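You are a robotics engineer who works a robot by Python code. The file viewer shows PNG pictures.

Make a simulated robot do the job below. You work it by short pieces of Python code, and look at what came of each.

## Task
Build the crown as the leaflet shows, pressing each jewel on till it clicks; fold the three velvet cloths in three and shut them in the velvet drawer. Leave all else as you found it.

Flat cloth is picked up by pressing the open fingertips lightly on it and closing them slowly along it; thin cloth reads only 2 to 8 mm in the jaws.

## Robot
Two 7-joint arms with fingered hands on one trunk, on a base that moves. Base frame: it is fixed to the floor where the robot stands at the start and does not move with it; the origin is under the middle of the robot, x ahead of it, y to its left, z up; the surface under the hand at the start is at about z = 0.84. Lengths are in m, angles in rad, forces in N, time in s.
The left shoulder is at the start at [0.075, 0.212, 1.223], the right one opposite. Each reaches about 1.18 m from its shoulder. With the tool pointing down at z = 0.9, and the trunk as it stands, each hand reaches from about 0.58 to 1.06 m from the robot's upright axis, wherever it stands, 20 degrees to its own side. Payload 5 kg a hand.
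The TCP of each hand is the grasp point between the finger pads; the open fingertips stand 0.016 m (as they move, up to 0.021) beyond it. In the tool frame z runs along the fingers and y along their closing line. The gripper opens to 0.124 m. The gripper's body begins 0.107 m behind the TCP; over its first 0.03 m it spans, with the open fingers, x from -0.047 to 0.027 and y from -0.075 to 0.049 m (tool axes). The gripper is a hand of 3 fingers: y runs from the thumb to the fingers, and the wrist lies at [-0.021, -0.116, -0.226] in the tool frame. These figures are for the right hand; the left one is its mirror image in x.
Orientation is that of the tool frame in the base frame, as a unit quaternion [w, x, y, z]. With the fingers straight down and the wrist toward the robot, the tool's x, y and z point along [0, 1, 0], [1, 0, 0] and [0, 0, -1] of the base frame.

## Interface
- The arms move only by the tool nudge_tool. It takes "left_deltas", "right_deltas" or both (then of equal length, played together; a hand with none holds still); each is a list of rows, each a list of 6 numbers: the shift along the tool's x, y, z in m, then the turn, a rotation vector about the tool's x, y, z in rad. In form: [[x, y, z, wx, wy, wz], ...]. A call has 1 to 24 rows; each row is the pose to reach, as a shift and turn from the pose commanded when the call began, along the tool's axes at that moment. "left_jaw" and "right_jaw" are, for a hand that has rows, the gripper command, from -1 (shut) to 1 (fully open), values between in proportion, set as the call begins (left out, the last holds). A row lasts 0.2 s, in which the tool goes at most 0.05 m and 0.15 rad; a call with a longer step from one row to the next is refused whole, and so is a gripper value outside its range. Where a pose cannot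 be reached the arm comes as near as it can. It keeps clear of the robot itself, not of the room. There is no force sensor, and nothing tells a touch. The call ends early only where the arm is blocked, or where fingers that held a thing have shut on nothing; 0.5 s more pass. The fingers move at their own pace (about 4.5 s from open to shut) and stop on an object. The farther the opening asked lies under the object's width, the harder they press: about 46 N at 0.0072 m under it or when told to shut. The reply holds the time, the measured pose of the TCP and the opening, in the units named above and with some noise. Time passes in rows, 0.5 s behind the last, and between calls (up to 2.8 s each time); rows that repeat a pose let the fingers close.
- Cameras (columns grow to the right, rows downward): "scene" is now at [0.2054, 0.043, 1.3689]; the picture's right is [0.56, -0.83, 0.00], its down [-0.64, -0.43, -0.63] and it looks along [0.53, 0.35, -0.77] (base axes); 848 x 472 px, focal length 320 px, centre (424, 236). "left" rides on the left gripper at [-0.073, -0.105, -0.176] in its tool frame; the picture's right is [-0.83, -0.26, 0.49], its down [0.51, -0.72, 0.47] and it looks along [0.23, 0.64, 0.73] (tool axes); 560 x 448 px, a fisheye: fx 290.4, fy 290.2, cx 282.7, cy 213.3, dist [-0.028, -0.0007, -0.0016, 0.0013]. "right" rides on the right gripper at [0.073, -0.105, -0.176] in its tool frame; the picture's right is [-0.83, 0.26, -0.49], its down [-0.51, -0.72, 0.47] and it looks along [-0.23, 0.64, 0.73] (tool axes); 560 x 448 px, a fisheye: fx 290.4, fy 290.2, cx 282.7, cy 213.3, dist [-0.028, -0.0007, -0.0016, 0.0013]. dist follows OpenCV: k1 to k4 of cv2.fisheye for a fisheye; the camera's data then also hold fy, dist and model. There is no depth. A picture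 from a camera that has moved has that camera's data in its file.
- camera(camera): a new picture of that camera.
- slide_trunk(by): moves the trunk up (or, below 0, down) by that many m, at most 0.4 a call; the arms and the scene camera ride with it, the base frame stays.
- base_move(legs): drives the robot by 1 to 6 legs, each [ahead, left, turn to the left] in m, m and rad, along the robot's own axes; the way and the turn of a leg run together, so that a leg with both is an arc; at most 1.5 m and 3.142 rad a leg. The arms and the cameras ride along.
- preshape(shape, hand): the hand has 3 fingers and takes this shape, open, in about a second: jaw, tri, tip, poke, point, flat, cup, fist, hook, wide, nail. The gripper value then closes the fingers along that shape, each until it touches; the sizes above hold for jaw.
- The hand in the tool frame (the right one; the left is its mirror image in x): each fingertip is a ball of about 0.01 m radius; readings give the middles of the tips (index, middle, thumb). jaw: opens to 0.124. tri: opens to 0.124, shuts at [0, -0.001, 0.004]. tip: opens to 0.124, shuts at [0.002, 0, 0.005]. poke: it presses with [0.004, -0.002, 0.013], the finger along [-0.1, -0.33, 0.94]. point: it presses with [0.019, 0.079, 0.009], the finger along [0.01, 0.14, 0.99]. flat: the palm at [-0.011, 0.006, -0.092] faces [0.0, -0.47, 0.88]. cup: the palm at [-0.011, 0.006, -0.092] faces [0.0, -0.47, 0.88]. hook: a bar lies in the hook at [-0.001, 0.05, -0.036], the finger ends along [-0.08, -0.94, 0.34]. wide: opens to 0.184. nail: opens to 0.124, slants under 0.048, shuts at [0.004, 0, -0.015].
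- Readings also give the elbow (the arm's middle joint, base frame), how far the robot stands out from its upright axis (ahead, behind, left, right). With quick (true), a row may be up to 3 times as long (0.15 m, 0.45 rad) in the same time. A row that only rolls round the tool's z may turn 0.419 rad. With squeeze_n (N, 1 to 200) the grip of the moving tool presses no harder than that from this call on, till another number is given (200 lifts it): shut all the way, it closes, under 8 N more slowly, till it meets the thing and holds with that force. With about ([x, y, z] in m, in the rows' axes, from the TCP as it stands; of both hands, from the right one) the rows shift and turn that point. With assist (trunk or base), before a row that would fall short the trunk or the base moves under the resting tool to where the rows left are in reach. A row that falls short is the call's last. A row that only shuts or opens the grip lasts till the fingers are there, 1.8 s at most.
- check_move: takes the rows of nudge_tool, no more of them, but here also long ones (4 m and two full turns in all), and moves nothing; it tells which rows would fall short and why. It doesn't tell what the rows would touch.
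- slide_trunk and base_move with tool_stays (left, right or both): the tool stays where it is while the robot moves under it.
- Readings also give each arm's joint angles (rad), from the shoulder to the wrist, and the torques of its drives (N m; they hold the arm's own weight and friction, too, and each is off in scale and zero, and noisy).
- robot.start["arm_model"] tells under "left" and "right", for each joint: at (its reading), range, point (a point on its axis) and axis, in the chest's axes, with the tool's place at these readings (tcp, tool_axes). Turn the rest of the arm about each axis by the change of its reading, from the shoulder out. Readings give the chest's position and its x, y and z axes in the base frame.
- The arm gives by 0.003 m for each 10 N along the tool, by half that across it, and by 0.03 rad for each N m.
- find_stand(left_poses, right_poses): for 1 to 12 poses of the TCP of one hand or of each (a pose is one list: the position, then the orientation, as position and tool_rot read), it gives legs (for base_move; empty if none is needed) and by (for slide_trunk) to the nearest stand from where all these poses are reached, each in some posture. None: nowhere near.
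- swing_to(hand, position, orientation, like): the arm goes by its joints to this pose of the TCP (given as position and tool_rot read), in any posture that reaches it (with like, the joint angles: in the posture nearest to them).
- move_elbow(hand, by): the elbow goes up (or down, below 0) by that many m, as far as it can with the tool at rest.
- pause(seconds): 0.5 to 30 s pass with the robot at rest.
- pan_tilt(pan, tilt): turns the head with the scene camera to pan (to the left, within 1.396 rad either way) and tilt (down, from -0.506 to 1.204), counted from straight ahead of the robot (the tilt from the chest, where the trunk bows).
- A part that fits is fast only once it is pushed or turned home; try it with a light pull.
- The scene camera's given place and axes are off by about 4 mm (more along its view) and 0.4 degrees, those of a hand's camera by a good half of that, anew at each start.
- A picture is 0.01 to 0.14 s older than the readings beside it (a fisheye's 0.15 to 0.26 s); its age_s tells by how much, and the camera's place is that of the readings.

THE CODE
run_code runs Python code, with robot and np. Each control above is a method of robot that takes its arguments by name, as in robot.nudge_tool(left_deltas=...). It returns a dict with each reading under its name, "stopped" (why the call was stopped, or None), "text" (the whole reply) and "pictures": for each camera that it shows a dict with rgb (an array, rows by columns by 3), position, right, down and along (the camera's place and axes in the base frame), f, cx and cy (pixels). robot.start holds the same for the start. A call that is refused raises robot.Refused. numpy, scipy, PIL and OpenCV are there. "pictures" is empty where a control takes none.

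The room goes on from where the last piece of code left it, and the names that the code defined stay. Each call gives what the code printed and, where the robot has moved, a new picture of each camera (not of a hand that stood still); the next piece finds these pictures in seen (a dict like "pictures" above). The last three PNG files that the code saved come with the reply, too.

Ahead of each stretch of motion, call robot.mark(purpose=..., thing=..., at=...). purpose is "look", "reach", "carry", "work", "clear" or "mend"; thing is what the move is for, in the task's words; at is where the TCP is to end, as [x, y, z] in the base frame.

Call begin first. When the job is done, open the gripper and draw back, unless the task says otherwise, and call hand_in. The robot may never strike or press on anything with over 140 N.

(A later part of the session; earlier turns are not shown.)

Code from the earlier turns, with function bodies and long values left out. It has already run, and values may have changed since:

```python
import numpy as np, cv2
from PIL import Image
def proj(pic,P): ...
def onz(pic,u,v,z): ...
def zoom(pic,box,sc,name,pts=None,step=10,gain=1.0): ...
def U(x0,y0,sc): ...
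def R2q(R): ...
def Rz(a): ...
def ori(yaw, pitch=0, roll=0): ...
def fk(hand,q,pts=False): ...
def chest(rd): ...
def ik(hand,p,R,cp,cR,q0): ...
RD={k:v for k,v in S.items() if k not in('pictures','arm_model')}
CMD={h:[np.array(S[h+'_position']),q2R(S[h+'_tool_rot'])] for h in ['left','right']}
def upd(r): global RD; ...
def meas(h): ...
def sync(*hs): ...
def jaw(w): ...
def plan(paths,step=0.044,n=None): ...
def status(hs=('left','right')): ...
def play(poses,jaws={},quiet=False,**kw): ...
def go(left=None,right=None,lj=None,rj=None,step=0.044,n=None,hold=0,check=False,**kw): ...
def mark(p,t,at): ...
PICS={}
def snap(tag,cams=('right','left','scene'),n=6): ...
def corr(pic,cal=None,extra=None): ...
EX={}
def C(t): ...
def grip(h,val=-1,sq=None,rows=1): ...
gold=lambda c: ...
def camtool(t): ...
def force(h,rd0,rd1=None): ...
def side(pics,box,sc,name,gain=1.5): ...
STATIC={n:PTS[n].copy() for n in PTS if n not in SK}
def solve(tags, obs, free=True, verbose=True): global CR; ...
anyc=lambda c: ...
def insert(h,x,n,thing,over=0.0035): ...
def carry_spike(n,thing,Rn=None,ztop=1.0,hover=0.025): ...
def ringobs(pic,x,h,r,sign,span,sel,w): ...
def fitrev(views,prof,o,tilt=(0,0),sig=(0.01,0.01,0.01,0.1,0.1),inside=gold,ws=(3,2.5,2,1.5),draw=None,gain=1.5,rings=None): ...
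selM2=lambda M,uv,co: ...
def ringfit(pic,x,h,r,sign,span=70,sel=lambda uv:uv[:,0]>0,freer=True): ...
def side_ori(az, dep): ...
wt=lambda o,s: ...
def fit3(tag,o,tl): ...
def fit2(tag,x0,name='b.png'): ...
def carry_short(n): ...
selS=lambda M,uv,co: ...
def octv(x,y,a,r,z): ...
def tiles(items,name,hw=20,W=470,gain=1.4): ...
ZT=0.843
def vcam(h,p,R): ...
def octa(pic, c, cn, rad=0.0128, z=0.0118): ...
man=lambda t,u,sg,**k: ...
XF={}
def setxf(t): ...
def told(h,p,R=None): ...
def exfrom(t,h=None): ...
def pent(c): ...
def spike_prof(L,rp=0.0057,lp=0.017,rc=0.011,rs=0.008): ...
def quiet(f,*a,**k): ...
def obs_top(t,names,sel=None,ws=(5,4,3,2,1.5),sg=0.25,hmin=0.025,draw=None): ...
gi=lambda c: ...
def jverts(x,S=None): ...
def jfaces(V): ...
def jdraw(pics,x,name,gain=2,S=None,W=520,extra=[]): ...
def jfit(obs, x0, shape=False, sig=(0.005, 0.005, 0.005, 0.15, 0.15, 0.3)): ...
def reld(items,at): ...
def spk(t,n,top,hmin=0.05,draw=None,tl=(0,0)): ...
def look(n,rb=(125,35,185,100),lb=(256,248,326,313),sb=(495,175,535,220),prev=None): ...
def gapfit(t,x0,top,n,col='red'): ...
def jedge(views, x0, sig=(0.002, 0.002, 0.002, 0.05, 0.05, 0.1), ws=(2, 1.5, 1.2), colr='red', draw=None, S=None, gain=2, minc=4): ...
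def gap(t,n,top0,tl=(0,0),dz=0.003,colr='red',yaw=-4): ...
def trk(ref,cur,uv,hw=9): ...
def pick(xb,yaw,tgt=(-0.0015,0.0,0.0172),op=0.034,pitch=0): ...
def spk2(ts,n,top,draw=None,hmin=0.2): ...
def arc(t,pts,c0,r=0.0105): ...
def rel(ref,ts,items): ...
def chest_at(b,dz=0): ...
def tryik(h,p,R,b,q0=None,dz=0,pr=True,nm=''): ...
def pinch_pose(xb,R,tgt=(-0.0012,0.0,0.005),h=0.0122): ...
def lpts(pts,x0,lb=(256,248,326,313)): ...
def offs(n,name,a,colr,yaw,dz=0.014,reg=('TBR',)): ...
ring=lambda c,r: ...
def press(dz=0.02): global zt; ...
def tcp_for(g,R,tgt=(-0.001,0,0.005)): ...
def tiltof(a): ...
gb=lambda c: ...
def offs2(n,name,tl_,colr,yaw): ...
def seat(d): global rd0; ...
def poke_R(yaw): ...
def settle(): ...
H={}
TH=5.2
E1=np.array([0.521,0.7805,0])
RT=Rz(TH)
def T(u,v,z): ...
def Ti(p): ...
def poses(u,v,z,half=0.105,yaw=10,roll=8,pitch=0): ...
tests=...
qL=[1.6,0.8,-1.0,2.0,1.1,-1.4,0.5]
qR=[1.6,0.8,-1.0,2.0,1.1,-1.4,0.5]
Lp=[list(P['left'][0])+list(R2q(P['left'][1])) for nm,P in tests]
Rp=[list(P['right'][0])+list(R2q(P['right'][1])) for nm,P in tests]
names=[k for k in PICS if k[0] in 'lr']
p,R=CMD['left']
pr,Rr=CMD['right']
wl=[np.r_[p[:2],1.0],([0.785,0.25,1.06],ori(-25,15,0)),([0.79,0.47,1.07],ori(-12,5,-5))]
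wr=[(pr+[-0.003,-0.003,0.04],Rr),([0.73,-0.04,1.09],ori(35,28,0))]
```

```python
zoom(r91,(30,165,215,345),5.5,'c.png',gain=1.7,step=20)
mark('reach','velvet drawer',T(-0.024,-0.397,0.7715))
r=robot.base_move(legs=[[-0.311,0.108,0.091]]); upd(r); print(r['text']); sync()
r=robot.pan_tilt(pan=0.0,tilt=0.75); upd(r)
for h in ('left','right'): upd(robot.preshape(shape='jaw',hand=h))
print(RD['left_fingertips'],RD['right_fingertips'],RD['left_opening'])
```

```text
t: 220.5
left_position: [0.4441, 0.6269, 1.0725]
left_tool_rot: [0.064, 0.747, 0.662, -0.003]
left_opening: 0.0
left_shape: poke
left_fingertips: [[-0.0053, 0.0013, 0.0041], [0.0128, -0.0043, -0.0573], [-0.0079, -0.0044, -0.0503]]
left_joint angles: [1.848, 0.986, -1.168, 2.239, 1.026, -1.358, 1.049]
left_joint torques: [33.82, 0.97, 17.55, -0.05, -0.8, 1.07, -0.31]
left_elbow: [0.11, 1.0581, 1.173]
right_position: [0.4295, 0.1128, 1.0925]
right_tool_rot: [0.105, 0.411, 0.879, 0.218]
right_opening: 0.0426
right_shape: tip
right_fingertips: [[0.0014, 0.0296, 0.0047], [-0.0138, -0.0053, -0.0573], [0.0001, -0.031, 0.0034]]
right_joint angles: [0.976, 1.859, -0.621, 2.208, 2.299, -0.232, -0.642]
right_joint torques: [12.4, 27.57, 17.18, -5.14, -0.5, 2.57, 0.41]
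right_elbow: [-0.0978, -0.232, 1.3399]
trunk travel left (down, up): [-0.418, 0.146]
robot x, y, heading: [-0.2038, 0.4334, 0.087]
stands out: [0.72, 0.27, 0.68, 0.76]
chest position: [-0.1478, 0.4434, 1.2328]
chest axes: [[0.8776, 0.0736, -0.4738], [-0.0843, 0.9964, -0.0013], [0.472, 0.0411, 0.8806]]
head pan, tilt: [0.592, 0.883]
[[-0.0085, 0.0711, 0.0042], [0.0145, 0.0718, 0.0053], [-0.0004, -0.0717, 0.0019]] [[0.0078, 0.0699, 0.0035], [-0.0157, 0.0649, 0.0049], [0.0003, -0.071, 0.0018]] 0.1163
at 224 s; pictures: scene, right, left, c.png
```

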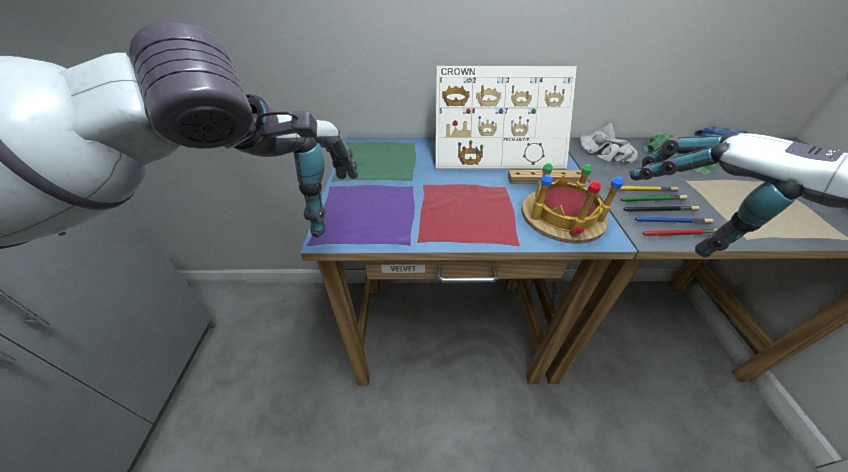

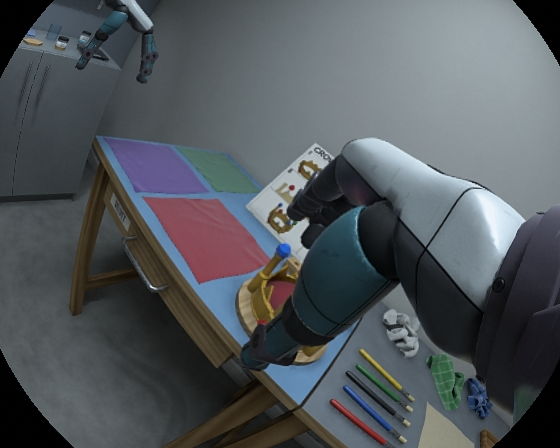

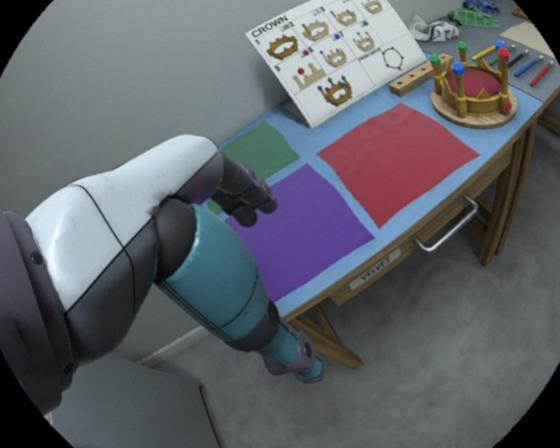

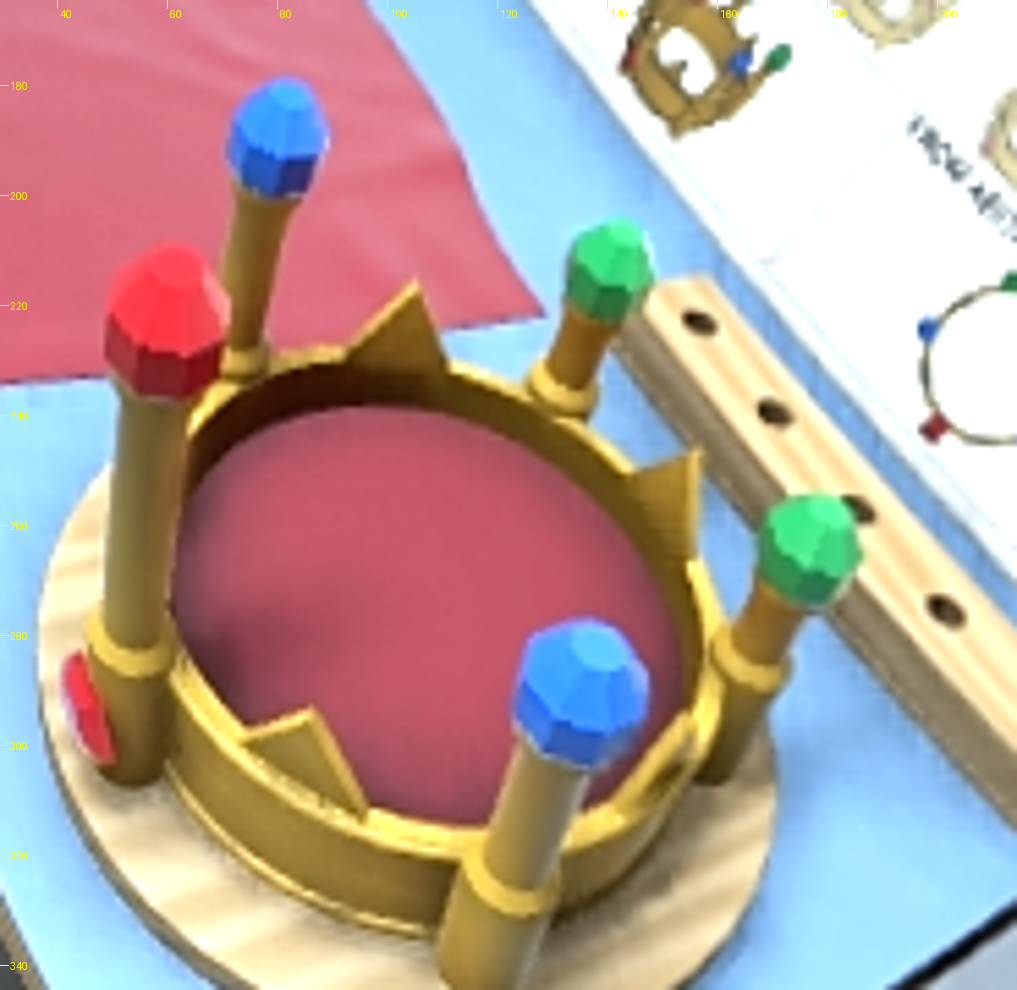

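```python
snap(92); EX['s92']=np.zeros(6); EX['r92']=np.zeros(6); setxf('l58'); exfrom('l92')
for k in H: STATIC[k]=H[k]
STATIC['tc']=np.array([0.521,0.7805,ZT]); S=C('s58')
CL={'red':[(0.587,0.263),(0.577,0.512),(0.8262,0.5217),(0.8375,0.272)],'purple':[(0.566,0.528),(0.543,0.776),(0.794,0.796),(0.816,0.548)],'green':[(0.8445,0.5524),(0.819,0.799),(1.072,0.823),(1.0944,0.5752)]}
for c in CL:
    for i,q in enumerate(CL[c]): STATIC[c+str(i)]=np.array([*q,ZT+0.001])
nm=['stubL','stubR','panL','panR','tc','lbl','h1']+[c+str(i) for c in CL for i in range(4)]
zoom(s92,(290,130,650,290),4.4,'a.png',gain=1.2,step=20,pts=[proj(C('s92'),STATIC[n]) for n in nm])
zoom(l92,(230,80,540,330),4.4,'b.png',gain=1.3,step=20,pts=[proj(C('l92'),STATIC[n]) for n in nm])
zoom(r92,(70,120,300,390),4,'c.png',gain=1.6,step=20,pts=[proj(C('r92'),STATIC[n]) for n in nm])
```

```text
at 227 s; pictures: a.png, b.png, c.png
```

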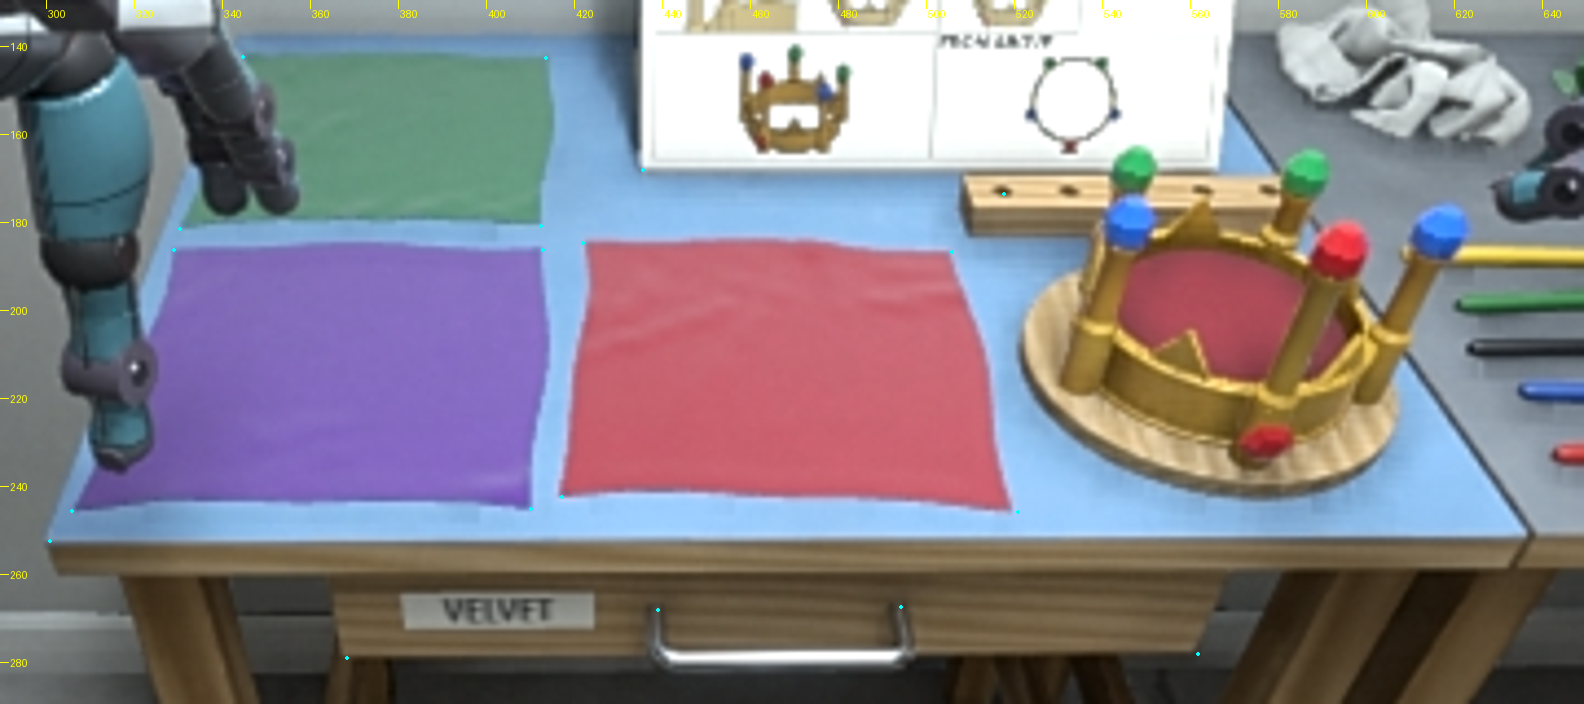

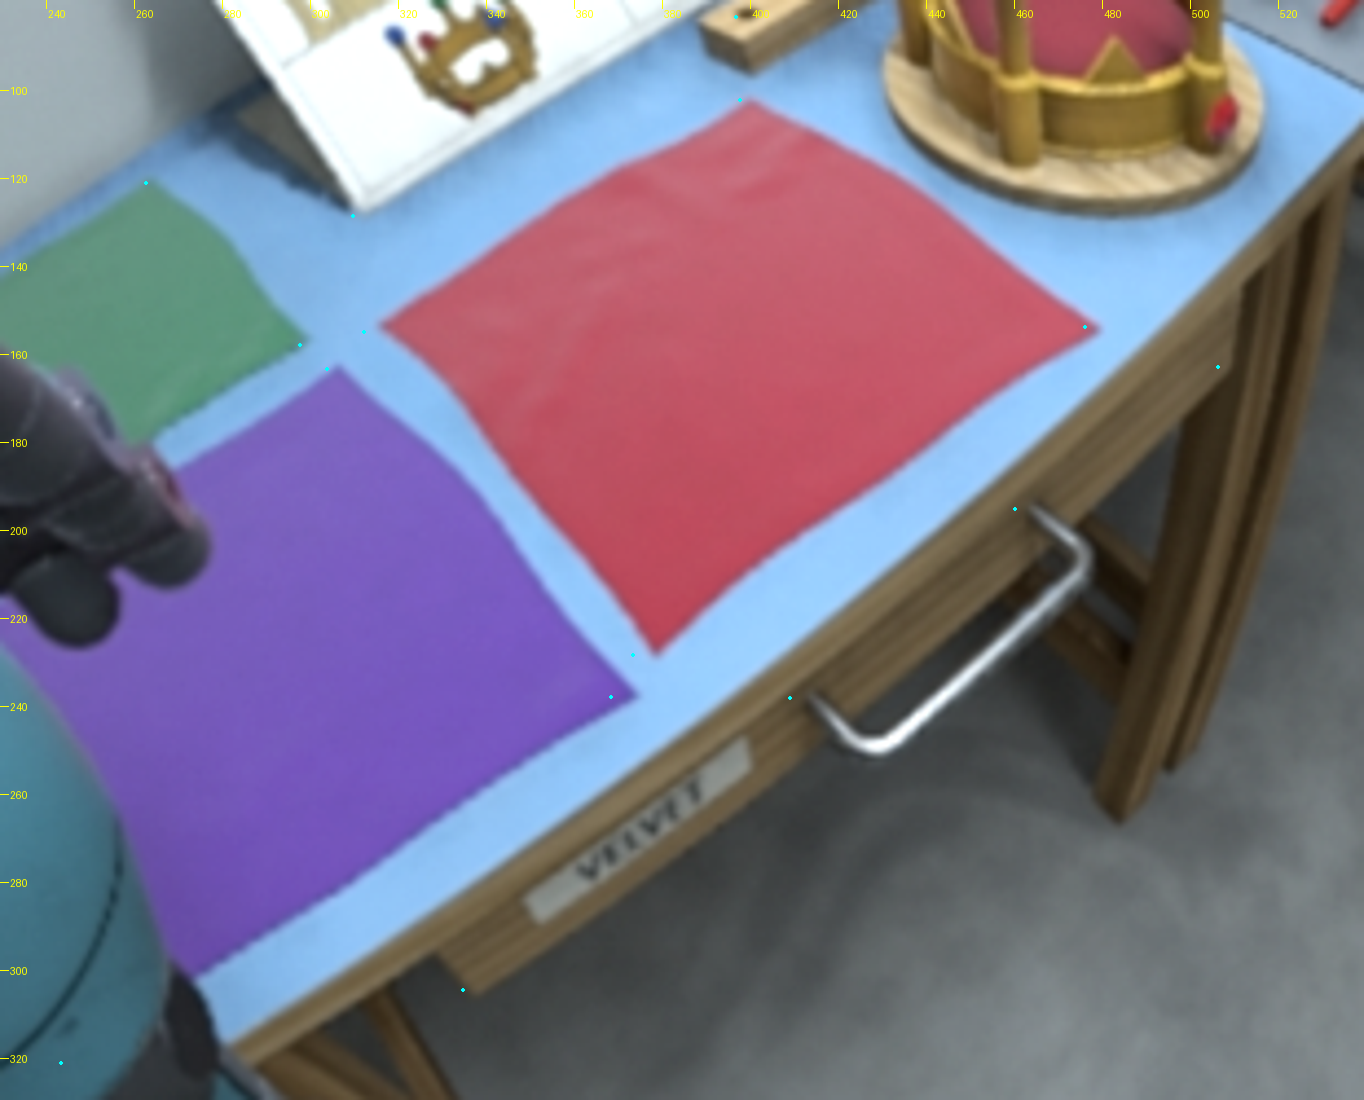

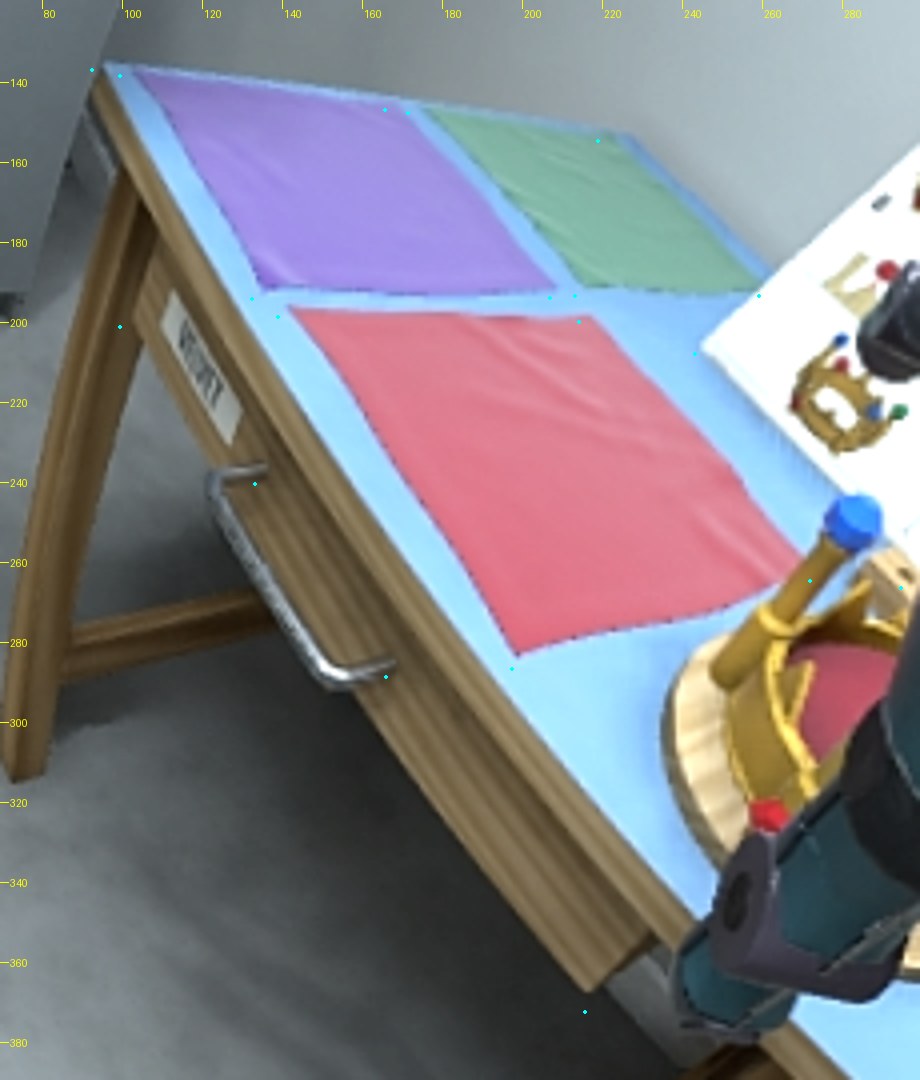

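```python
ob=man('s92',U(290,130,4.4),0.5,stubL=(657,611),stubR=(900,607),panL=(349,658),panR=(1196,653),tc=(48,542),lbl=(641,170),h1=(1002,191),red0=(1014,511),red1=(560,496),red2=(586,241),red3=(952,251),purple0=(532,507),purple1=(76,509),purple2=(174,249),purple3=(542,249),green0=(542,224),green3=(547,57))
ob+=man('l92',U(230,80,4.4),0.6,stubL=(812,698),stubR=(1031,509),panL=(480,996),lbl=(360,214),red0=(1102,328),red1=(656,657),red2=(378,325),red3=(748,97),purple0=(640,695),purple3=(340,364),green0=(312,342),green3=(150,178))
ob+=man('r92',U(70,120,4),0.6,stubL=(265,470),stubR=(394,664),panL=(133,320),panR=(591,992),tc=(104,63),lbl=(702,346),red0=(518,657),red1=(287,307),red2=(592,315),purple0=(262,290),purple3=(560,289),green0=(584,287))
solve(['s92','l92','r92'],ob,free=False); setxf('l92'); setxf('r92')
for h,t in (('left','l92'),('right','r92')): print(h,camtool(t)[0]-meas(h)[0])
B=(-0.2038,0.4334+0.004,5.0); print(Ti([B[0],B[1],0]))
cp,cR=chest(RD)
def simpath(h,poses,q=None,every=3):
    q=RD[h+'_joint angles'] if q is None else q; cp,cR=chest(RD)
    for i,(p,R) in enumerate(poses):
        q,e,er=ik(h,p,R,cp,cR,q)
        if i%every==0 or i==len(poses)-1:
            _,_,P,_=fk(h,q,True); print(i,q.round(2),round(e*1e3,1),round(np.degrees(er),1),'elbow',(cp+cR@P[3]).round(2))
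    return q
RH=ori(TH,60); bar=T(-0.024,-0.397,0.7715)
wp=[(T(-0.14,-0.52,0.93),ori(20,48)),(bar-RH[:,2]*0.07,RH)]
q=simpath('right',plan({'right':wp})['right'])
simpath('right',[(bar+RT@[-u,0,0],RH) for u in np.arange(0,0.36,0.03)],q)
go(right=wp+[(bar,RH),(bar+RT@[-0.33,0,0],RH)],check=True)
```

```text
crown moved [0. 0. 0.] ex {'s92': [-0.5, -0.9, 1.9, 0.6, 1.9, 0.3], 'l92': [0.3, 9.0, 0.6, -11.1, 14.0, 25.4], 'r92': [-2.4, -5.4, 1.0, -3.4, 8.3, 5.3]}
res [('s92', 'stubL', [0.1, -0.6]), ('s92', 'panL', [-0.5, -0.4]), ('s92', 'tc', [0.6, -0.4]), ('s92', 'lbl', [0.4, -0.2]), ('s92', 'h1', [0.3, 0.5]), ('s92', 'red0', [0.6, -0.0]), ('s92', 'red1', [0.4, 0.1]), ('s92', 'red2', [-0.7, 0.3]), ('s92', 'purple0', [-0.3, 0.4]), ('s92', 'purple1', [-0.7, 0.4]), ('l92', 'stubL', [-0.4, 0.0]), ('l92', 'panL', [0.3, -0.5]), ('l92', 'lbl', [0.6, -0.5]), ('l92', 'red1', [0.3, -0.5]), ('l92', 'red2', [-0.4, 0.8]), ('l92', 'red3', [1.0, 0.2]), ('l92', 'purple0', [-0.9, 0.6]), ('l92', 'purple3', [-0.2, 0.4]), ('r92', 'stubL', [0.1, 0.7]), ('r92', 'panL', [-0.3, -0.5]), ('r92', 'panR', [-0.2, 1.1]), ('r92', 'red0', [0.3, -0.4]), ('r92', 'red1', [0.4, 0.2]), ('r92', 'red2', [-1.0, -0.5])]
left [-0.0032  0.0102 -0.0017]
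right [-0.0036 -0.0048 -0.0007]
[-0.7529 -0.276   0.    ]
0 [ 0.88  1.89 -0.6   2.26  2.28 -0.08 -0.63] 0.0 0.0 elbow [-0.09 -0.23  1.35]
3 [ 0.33  1.64 -0.3   2.41  2.61  0.52 -1.22] 0.0 0.0 elbow [-0.03 -0.24  1.24]
6 [ 0.47  1.03 -0.58  2.35  2.4   0.75 -1.63] 0.0 0.0 elbow [-0.05 -0.16  0.96]
9 [ 0.51  0.64 -0.71  2.11  1.99  0.83 -1.59] 0.0 0.0 elbow [-0.05 -0.03  0.83]
10 [ 0.52  0.6  -0.72  2.07  1.93  0.84 -1.57] 0.0 0.0 elbow [-0.05 -0.01  0.82]
0 [ 0.61  0.54 -0.73  1.89  1.89  0.78 -1.48] 0.0 0.0 elbow [-0.02  0.01  0.81]
3 [ 0.45  0.61 -0.74  2.04  1.81  0.86 -1.47] 0.0 0.0 elbow [-0.08 -0.02  0.82]
6 [ 0.3   0.67 -0.78  2.17  1.69  0.94 -1.44] 0.0 0.0 elbow [-0.14 -0.05  0.83]
9 [ 0.15  0.72 -0.83  2.25  1.54  1.03 -1.39] 0.0 0.0 elbow [-0.19 -0.07  0.86]
11 [ 0.05  0.76 -0.88  2.28  1.42  1.1  -1.35] 0.0 0.0 elbow [-0.22 -0.09  0.88]
20 rows: every row is in reach
right fingertips at the last pose, as now bent (base frame): [[0.245, 0.363, 0.829], [0.249, 0.339, 0.83], [0.172, 0.348, 0.706]]
at 229 s; pictures: scene, right
```

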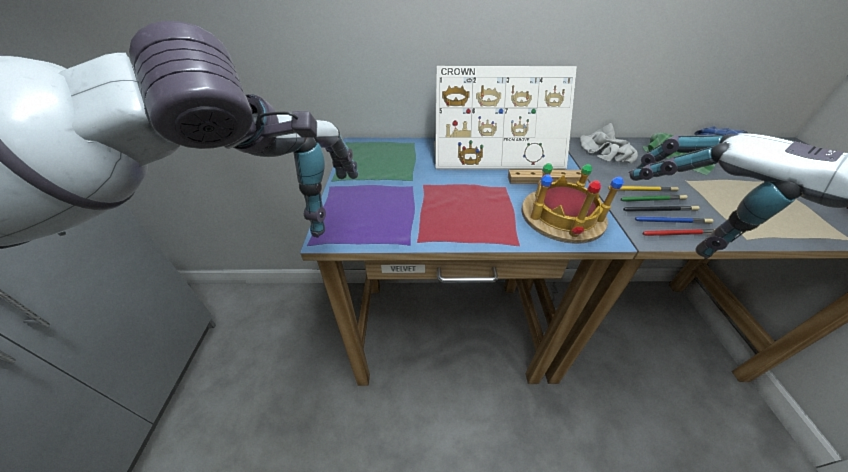

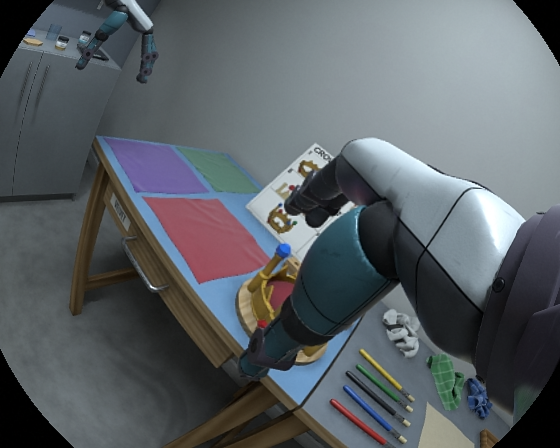

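```python
RH=ori(TH,65); bar=T(-0.0243,-0.397,0.7715)
mark('reach','velvet drawer',bar)
wp=[told('right',T(-0.15,-0.52,0.93),ori(20,50)),told('right',bar-RH[:,2]*0.045,RH)]
go(right=wp,rj=jaw(0.036),step=0.036,squeeze_n=30)
settle(); snap(93); exfrom('r93'); EX['l93']=EX['l92'].copy(); EX['s93']=EX['s92'].copy()
print(RD['right_joint angles'],RD['right_fingertips'])
pw,Rw=camtool('r93'); tp=[pw+Rw@np.array(t) for t in RD['right_fingertips']]
zoom(r93,(130,150,380,400),4,'a.png',gain=1.8,step=20,pts=[proj(C('r93'),STATIC[n]) for n in ('stubL','stubR','barL','barR','panL')]+[proj(C('r93'),bar)])
zoom(l93,(400,160,530,300),7,'b.png',gain=1.6,step=20,pts=[proj(C('l93'),t) for t in tp+[bar]])
```

```text
t 232.5
right pos [0.5025 0.3844 0.7905] err mm [ 2.7706 -0.3143 -2.2044] rot err deg [-0.12  0.21  0.14] open 0.0361
[0.482, 0.475, -0.621, 1.936, 1.682, 0.712, -1.41] [[0.0085, 0.0279, 0.0048], [-0.0145, 0.0278, 0.005], [0.0, -0.0296, 0.0038]]
at 234 s; pictures: scene, right, a.png, b.png
```

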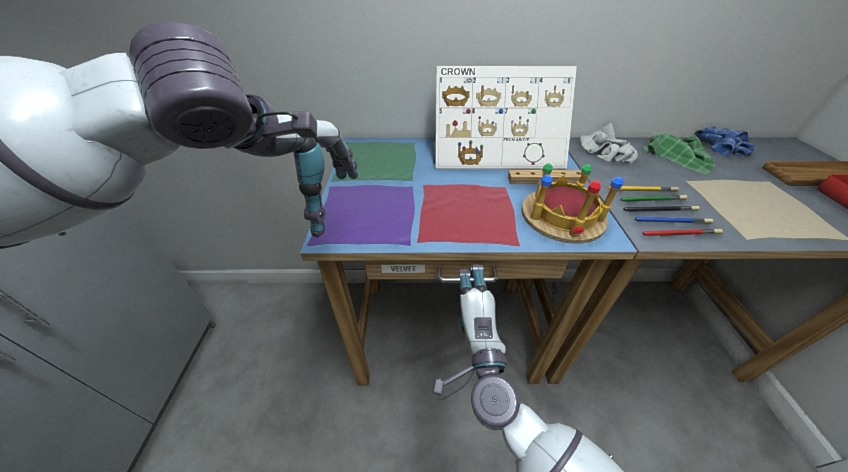

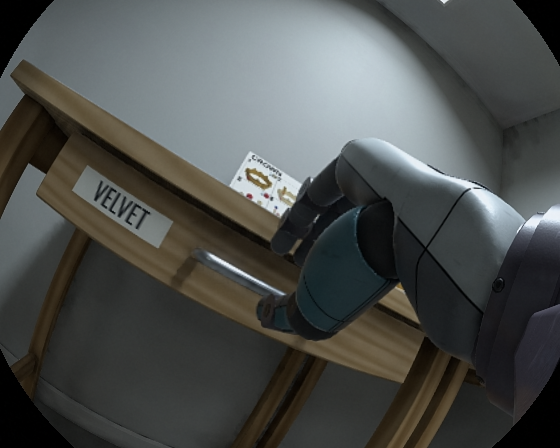

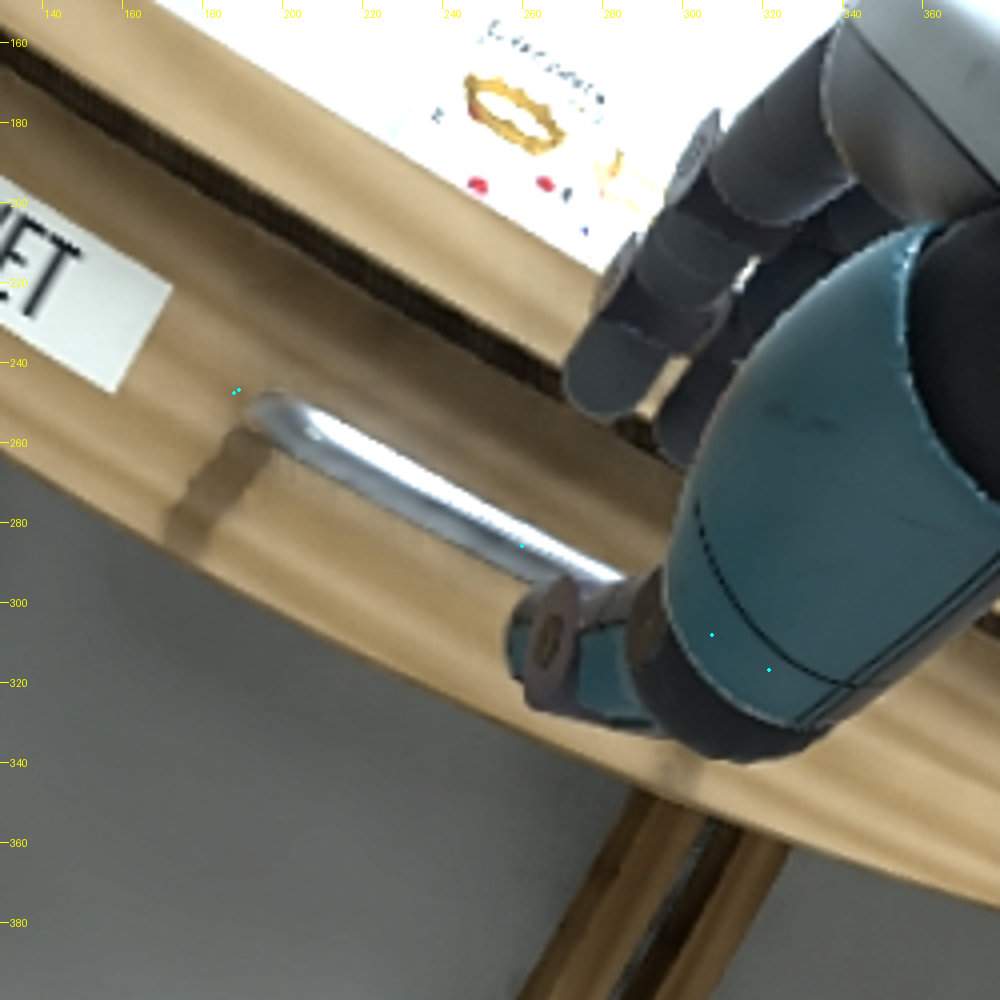

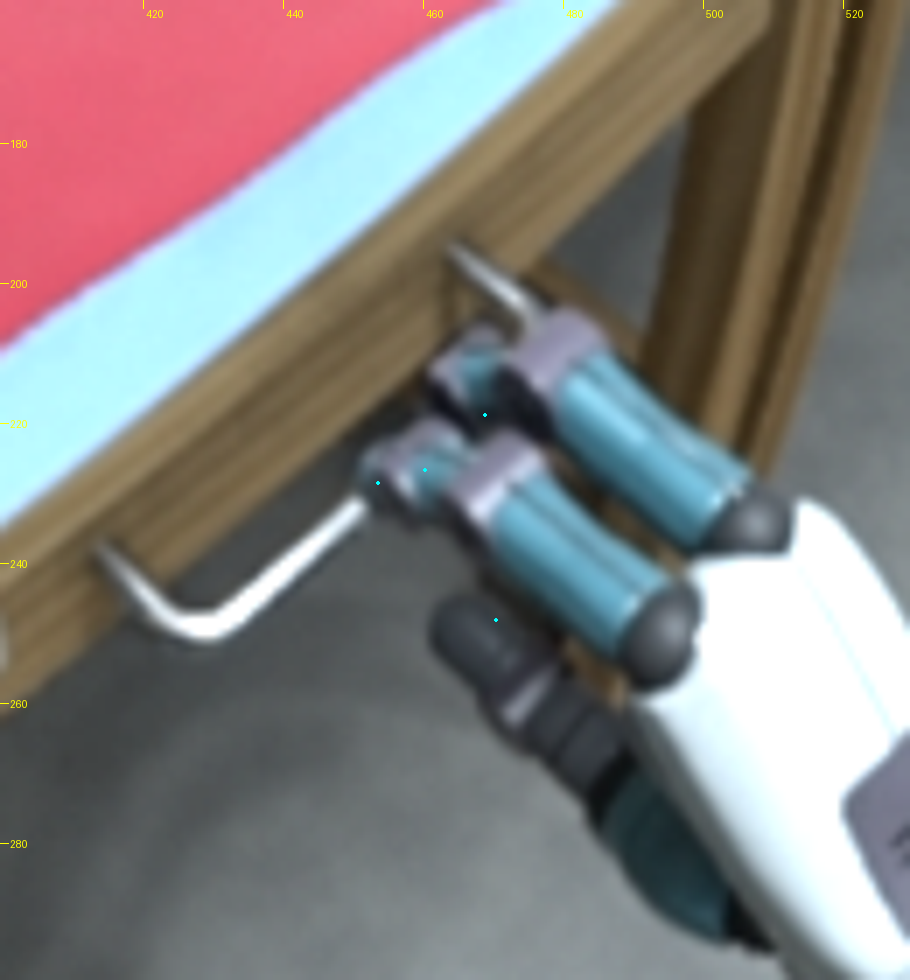

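```python
ob=[('r93','stubL',np.array([196.5,251.5]),1.0),('r93','panL',np.array([37.5,193.]),1.0),('r93','panR',np.array([402.5,383.]),1.0),('r93','tc',np.array([23.5,60.]),1.0)]
solve(['r93'],ob,free=False); setxf('r93'); pw,Rw=camtool('r93'); print(pw-meas('right')[0],'bar in tool',Rw.T@(bar-pw))
tgt=told('right',bar+RH[:,2]*0.003+RH[:,1]*0.001,RH); print(tgt[0]-CMD['right'][0])
go(right=[tgt],step=0.016)
rdh=RD
grip('right',-1,30); force('right',rdh)
```

```text
crown moved [0. 0. 0.] ex {'r93': [-10.0, -1.8, -0.5, -0.6, 8.5, 21.5]}
res [('r93', 'stubL', [-0.2, 1.4]), ('r93', 'panL', [-0.0, -1.2]), ('r93', 'panR', [0.0, -0.4])]
[-0.0086  0.0027 -0.0022] bar in tool [-0.0083  0.0012  0.042 ]
[ 0.0448 -0.0051 -0.019 ]
t 237.7
right pos [0.5412 0.3795 0.7749] err mm [-3.3568 -0.0963  1.1943] rot err deg [ 0.03 -0.84 -0.21] open 0.0361
t 239.8
right pos [0.5473 0.3789 0.7687] err mm [ 2.7432 -0.6963 -5.0057] rot err deg [0.03 0.33 0.01] open 0.0
[[0.0084, 0.0062, 0.004], [-0.0149, 0.003, 0.0046], [0.0002, -0.0087, 0.003]]
push force on the world ~ [-15.5  -0.6  12.6] dtau [ 1.84 -2.39 -1.54  8.85 -2.11  0.6   0.14]
at 240 s; pictures: scene, right
```

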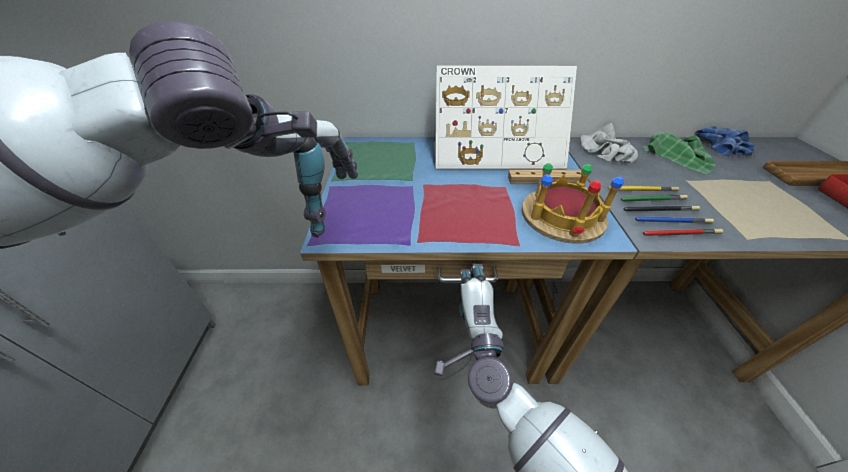

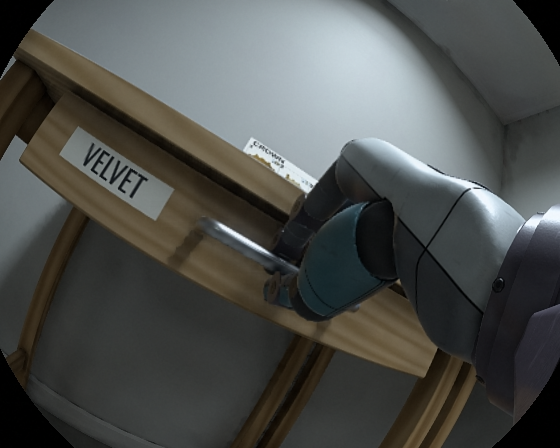

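```python
mark('work','velvet drawer',T(-0.21,-0.397,0.7715))
UD=XF['right'][0].T@RT[:,0]; UD[2]=0; UD/=np.linalg.norm(UD); print(UD)
p,R=CMD['right']; ph0=p+[0.002,0,-0.004]
go(right=[ph0-UD*0.02,ph0-UD*0.18],step=0.022)
force('right',rdh); print(RD['right_fingertips'])
```

```text
[0.9976 0.0692 0.    ]
t 242.4
right pos [0.376  0.3645 0.7645] err mm [ 9.0113 -2.6346 -5.2057] rot err deg [ 0.01  0.44 -0.1 ] open 0.0
push force on the world ~ [-46.2  -2.8  13.8] dtau [-16.31  -0.12 -10.37  11.    -3.01  -0.5    0.25]
[[0.0093, 0.0058, 0.0047], [-0.015, 0.0012, 0.0029], [-0.0003, -0.0056, 0.0013]]
at 242 s; pictures: scene, right
```

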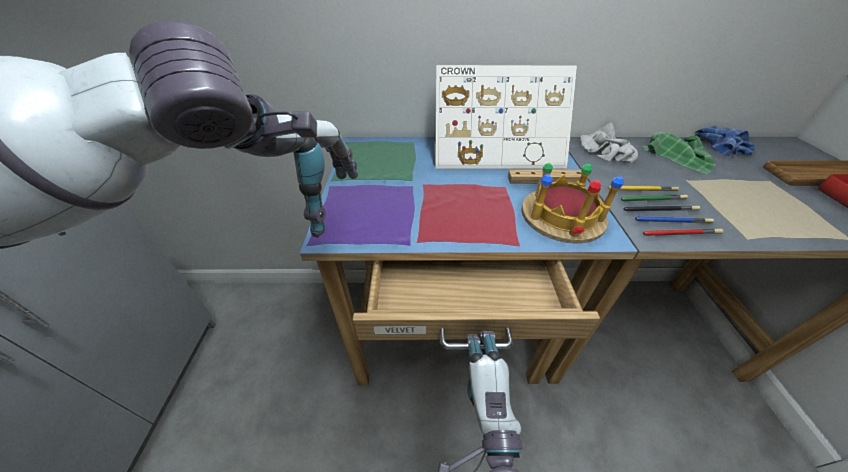

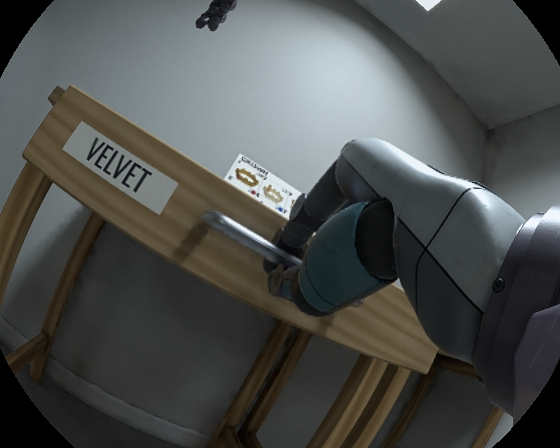

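```python
snap(94); EX['l94']=EX['l92'].copy(); EX['s94']=EX['s92'].copy(); exfrom('r94')
zoom(s94,(330,235,620,370),5.5,'a.png',gain=1.4,step=20)
zoom(l94,(300,130,560,430),3.6,'b.png',gain=1.5,step=20)
```

```text
at 246 s; pictures: a.png, b.png
```

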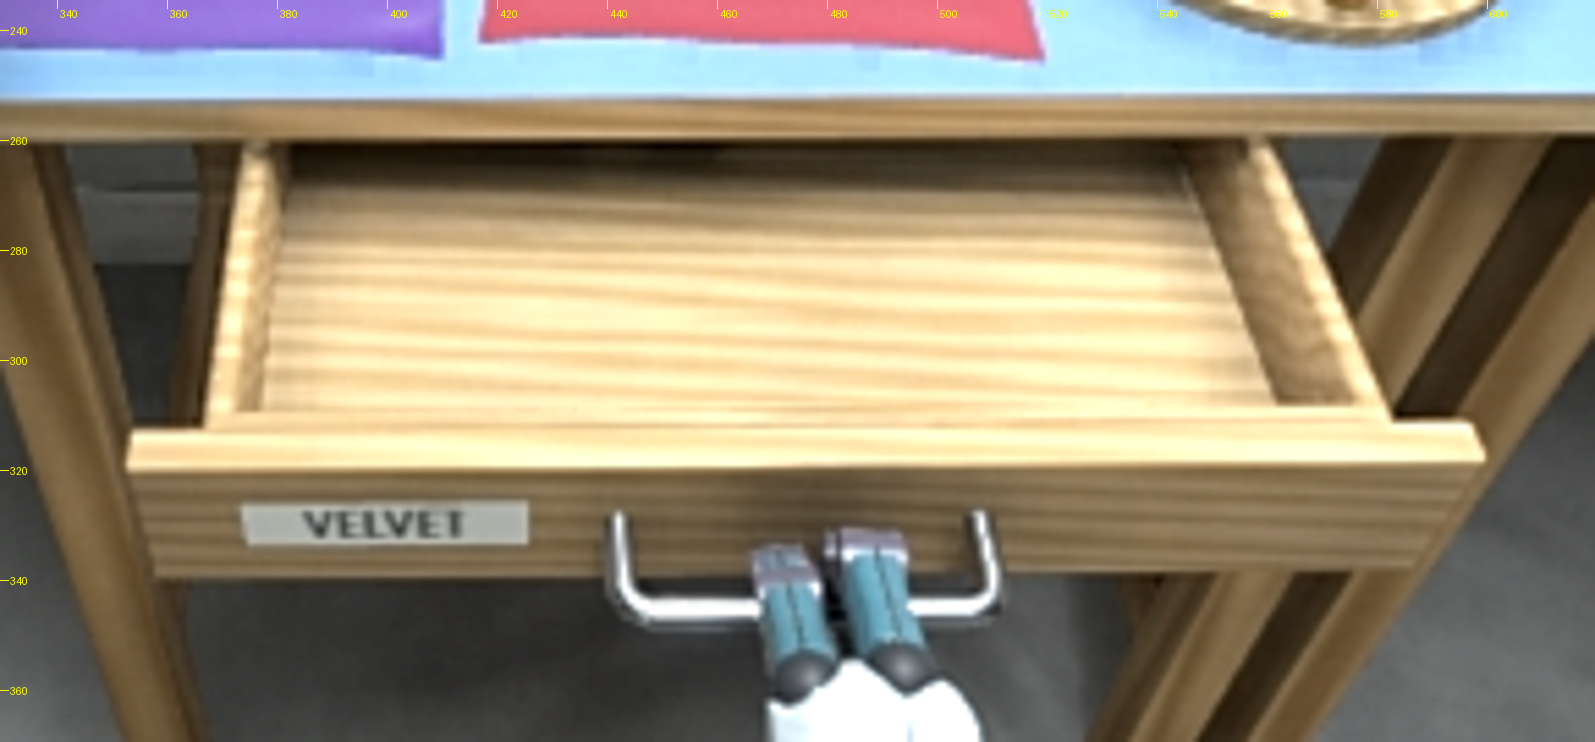

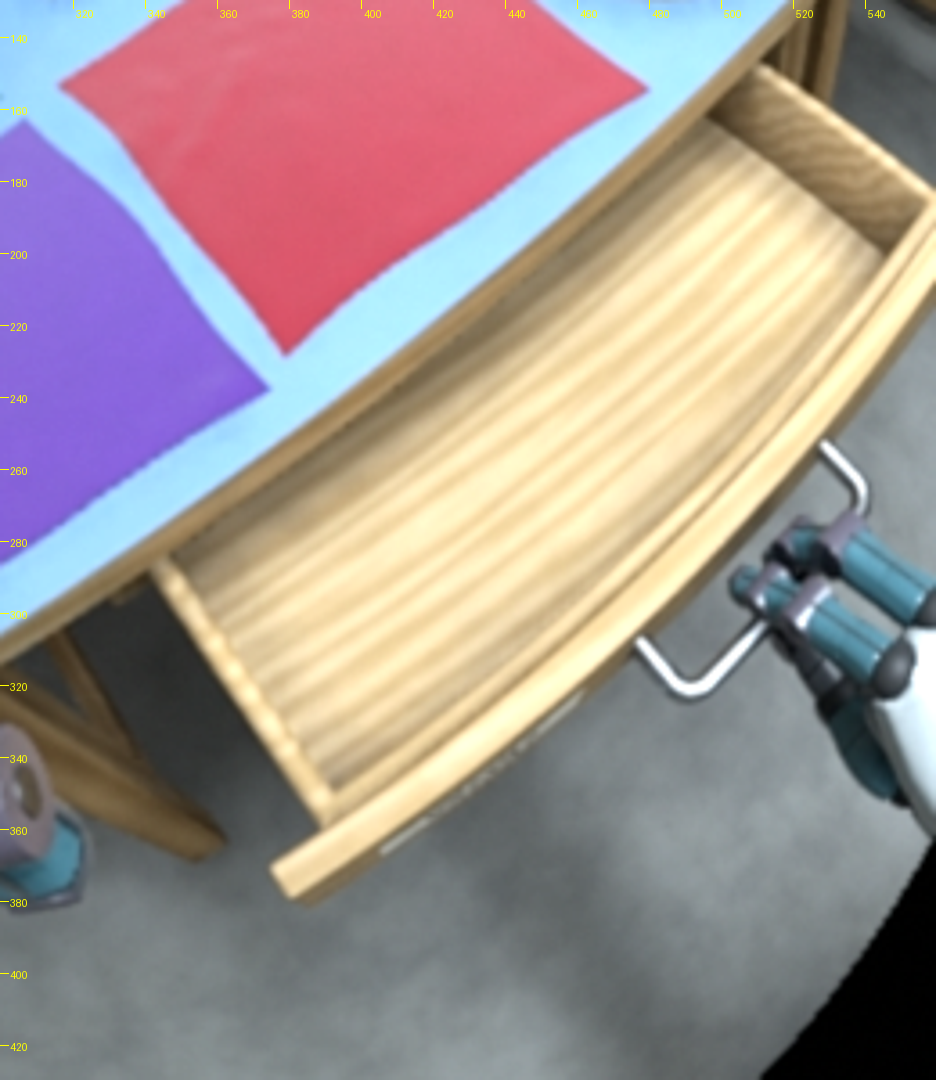

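```python
def pull(step,n=1):
    p,R=CMD['right']; play({'right':[(p-UD*step*(k+1)/n,R) for k in range(n)]},quiet=True)
    pm=meas('right')[0]; lag=(pm-CMD['right'][0])@UD; print('out',round((ph0-pm)@UD,4),'lag',round(lag*1000,1),'dz',round((pm-CMD['right'][0])[2]*1e3,1),RD['right_fingertips'],RD['stopped']); return lag
lag=pull(0.012)
```

```text
out 0.1834 lag 8.6 dz -5.8 [[0.008, 0.0071, 0.0039], [-0.0154, 0.0016, 0.0041], [-0.0003, -0.0056, 0.0013]] None
at 248 s; pictures: scene, right
```

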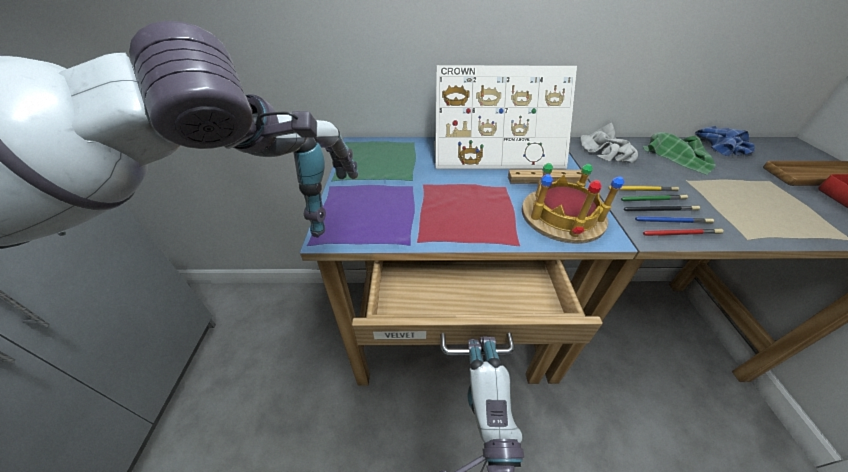

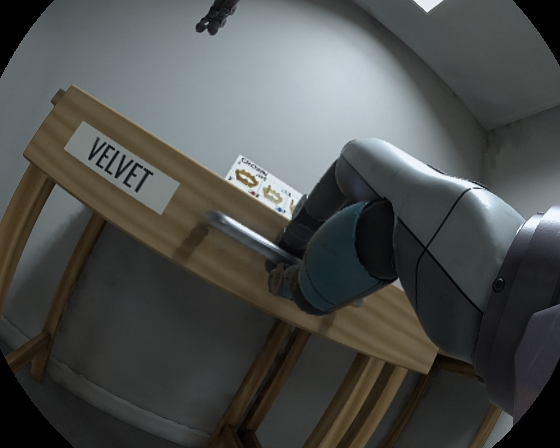

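```python
for k in range(7):
    lag=pull(0.02,1)
    if lag>0.0125 or RD['stopped']: break
```

```text
out 0.2039 lag 8.1 dz -5.8 [[0.008, 0.0071, 0.0039], [-0.0154, 0.0016, 0.0041], [-0.0005, -0.0052, 0.0019]] None
out 0.2241 lag 7.9 dz -6.0 [[0.008, 0.0071, 0.0039], [-0.0154, 0.0016, 0.0041], [-0.0005, -0.0052, 0.0019]] None
out 0.2441 lag 7.9 dz -6.0 [[0.008, 0.0071, 0.0039], [-0.0154, 0.0016, 0.0041], [-0.0005, -0.0052, 0.0019]] None
out 0.2641 lag 7.9 dz -6.0 [[0.008, 0.0071, 0.0039], [-0.0154, 0.0016, 0.0041], [-0.0005, -0.0052, 0.0019]] None
out 0.2831 lag 8.9 dz -6.1 [[0.008, 0.0071, 0.0039], [-0.0154, 0.0016, 0.0041], [-0.0005, -0.0052, 0.0019]] None
out 0.3038 lag 8.2 dz -6.4 [[0.008, 0.0071, 0.0039], [-0.0154, 0.0016, 0.0041], [-0.0005, -0.0052, 0.0019]] None
out 0.3238 lag 8.2 dz -6.3 [[0.0082, 0.0059, 0.004], [-0.0154, 0.0016, 0.0041], [-0.0005, -0.0052, 0.0019]] None
at 255 s; pictures: scene, right
```

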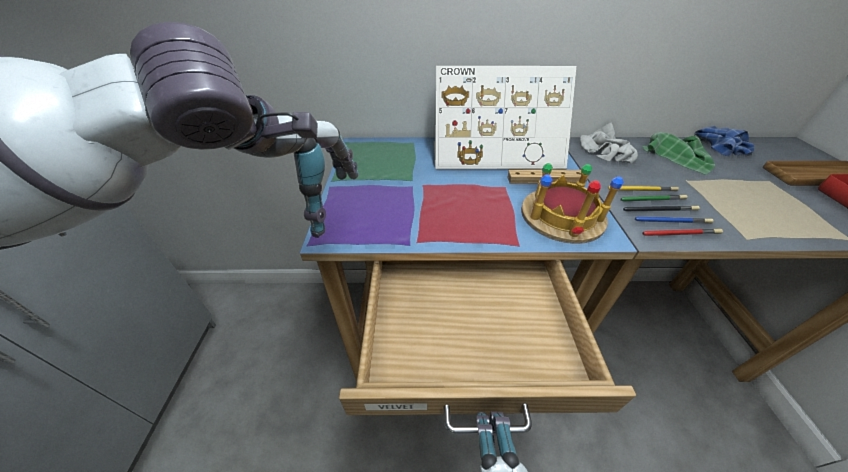

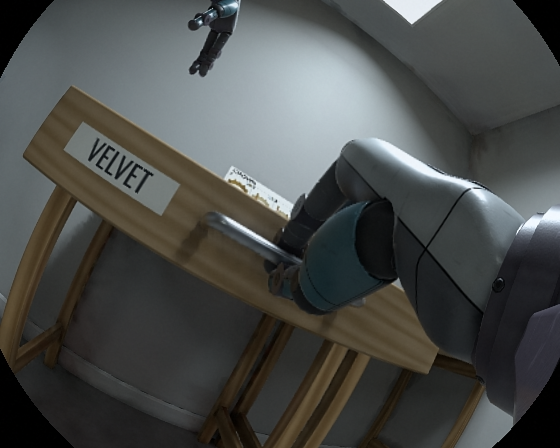

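```python
import inspect
status()
```

```text
left pos [0.4485 0.6247 1.0701] err mm [ 4.4 -2.2 -2.4] rot err deg [ 0.18  0.31 -0.01] open 0.1163
right pos [0.2239 0.3525 0.7634] err mm [ 8.5466 -4.1114 -6.3057] rot err deg [-0.13  0.44 -0.19] open 0.0
at 255 s; pictures: none, as the robot has not moved
```

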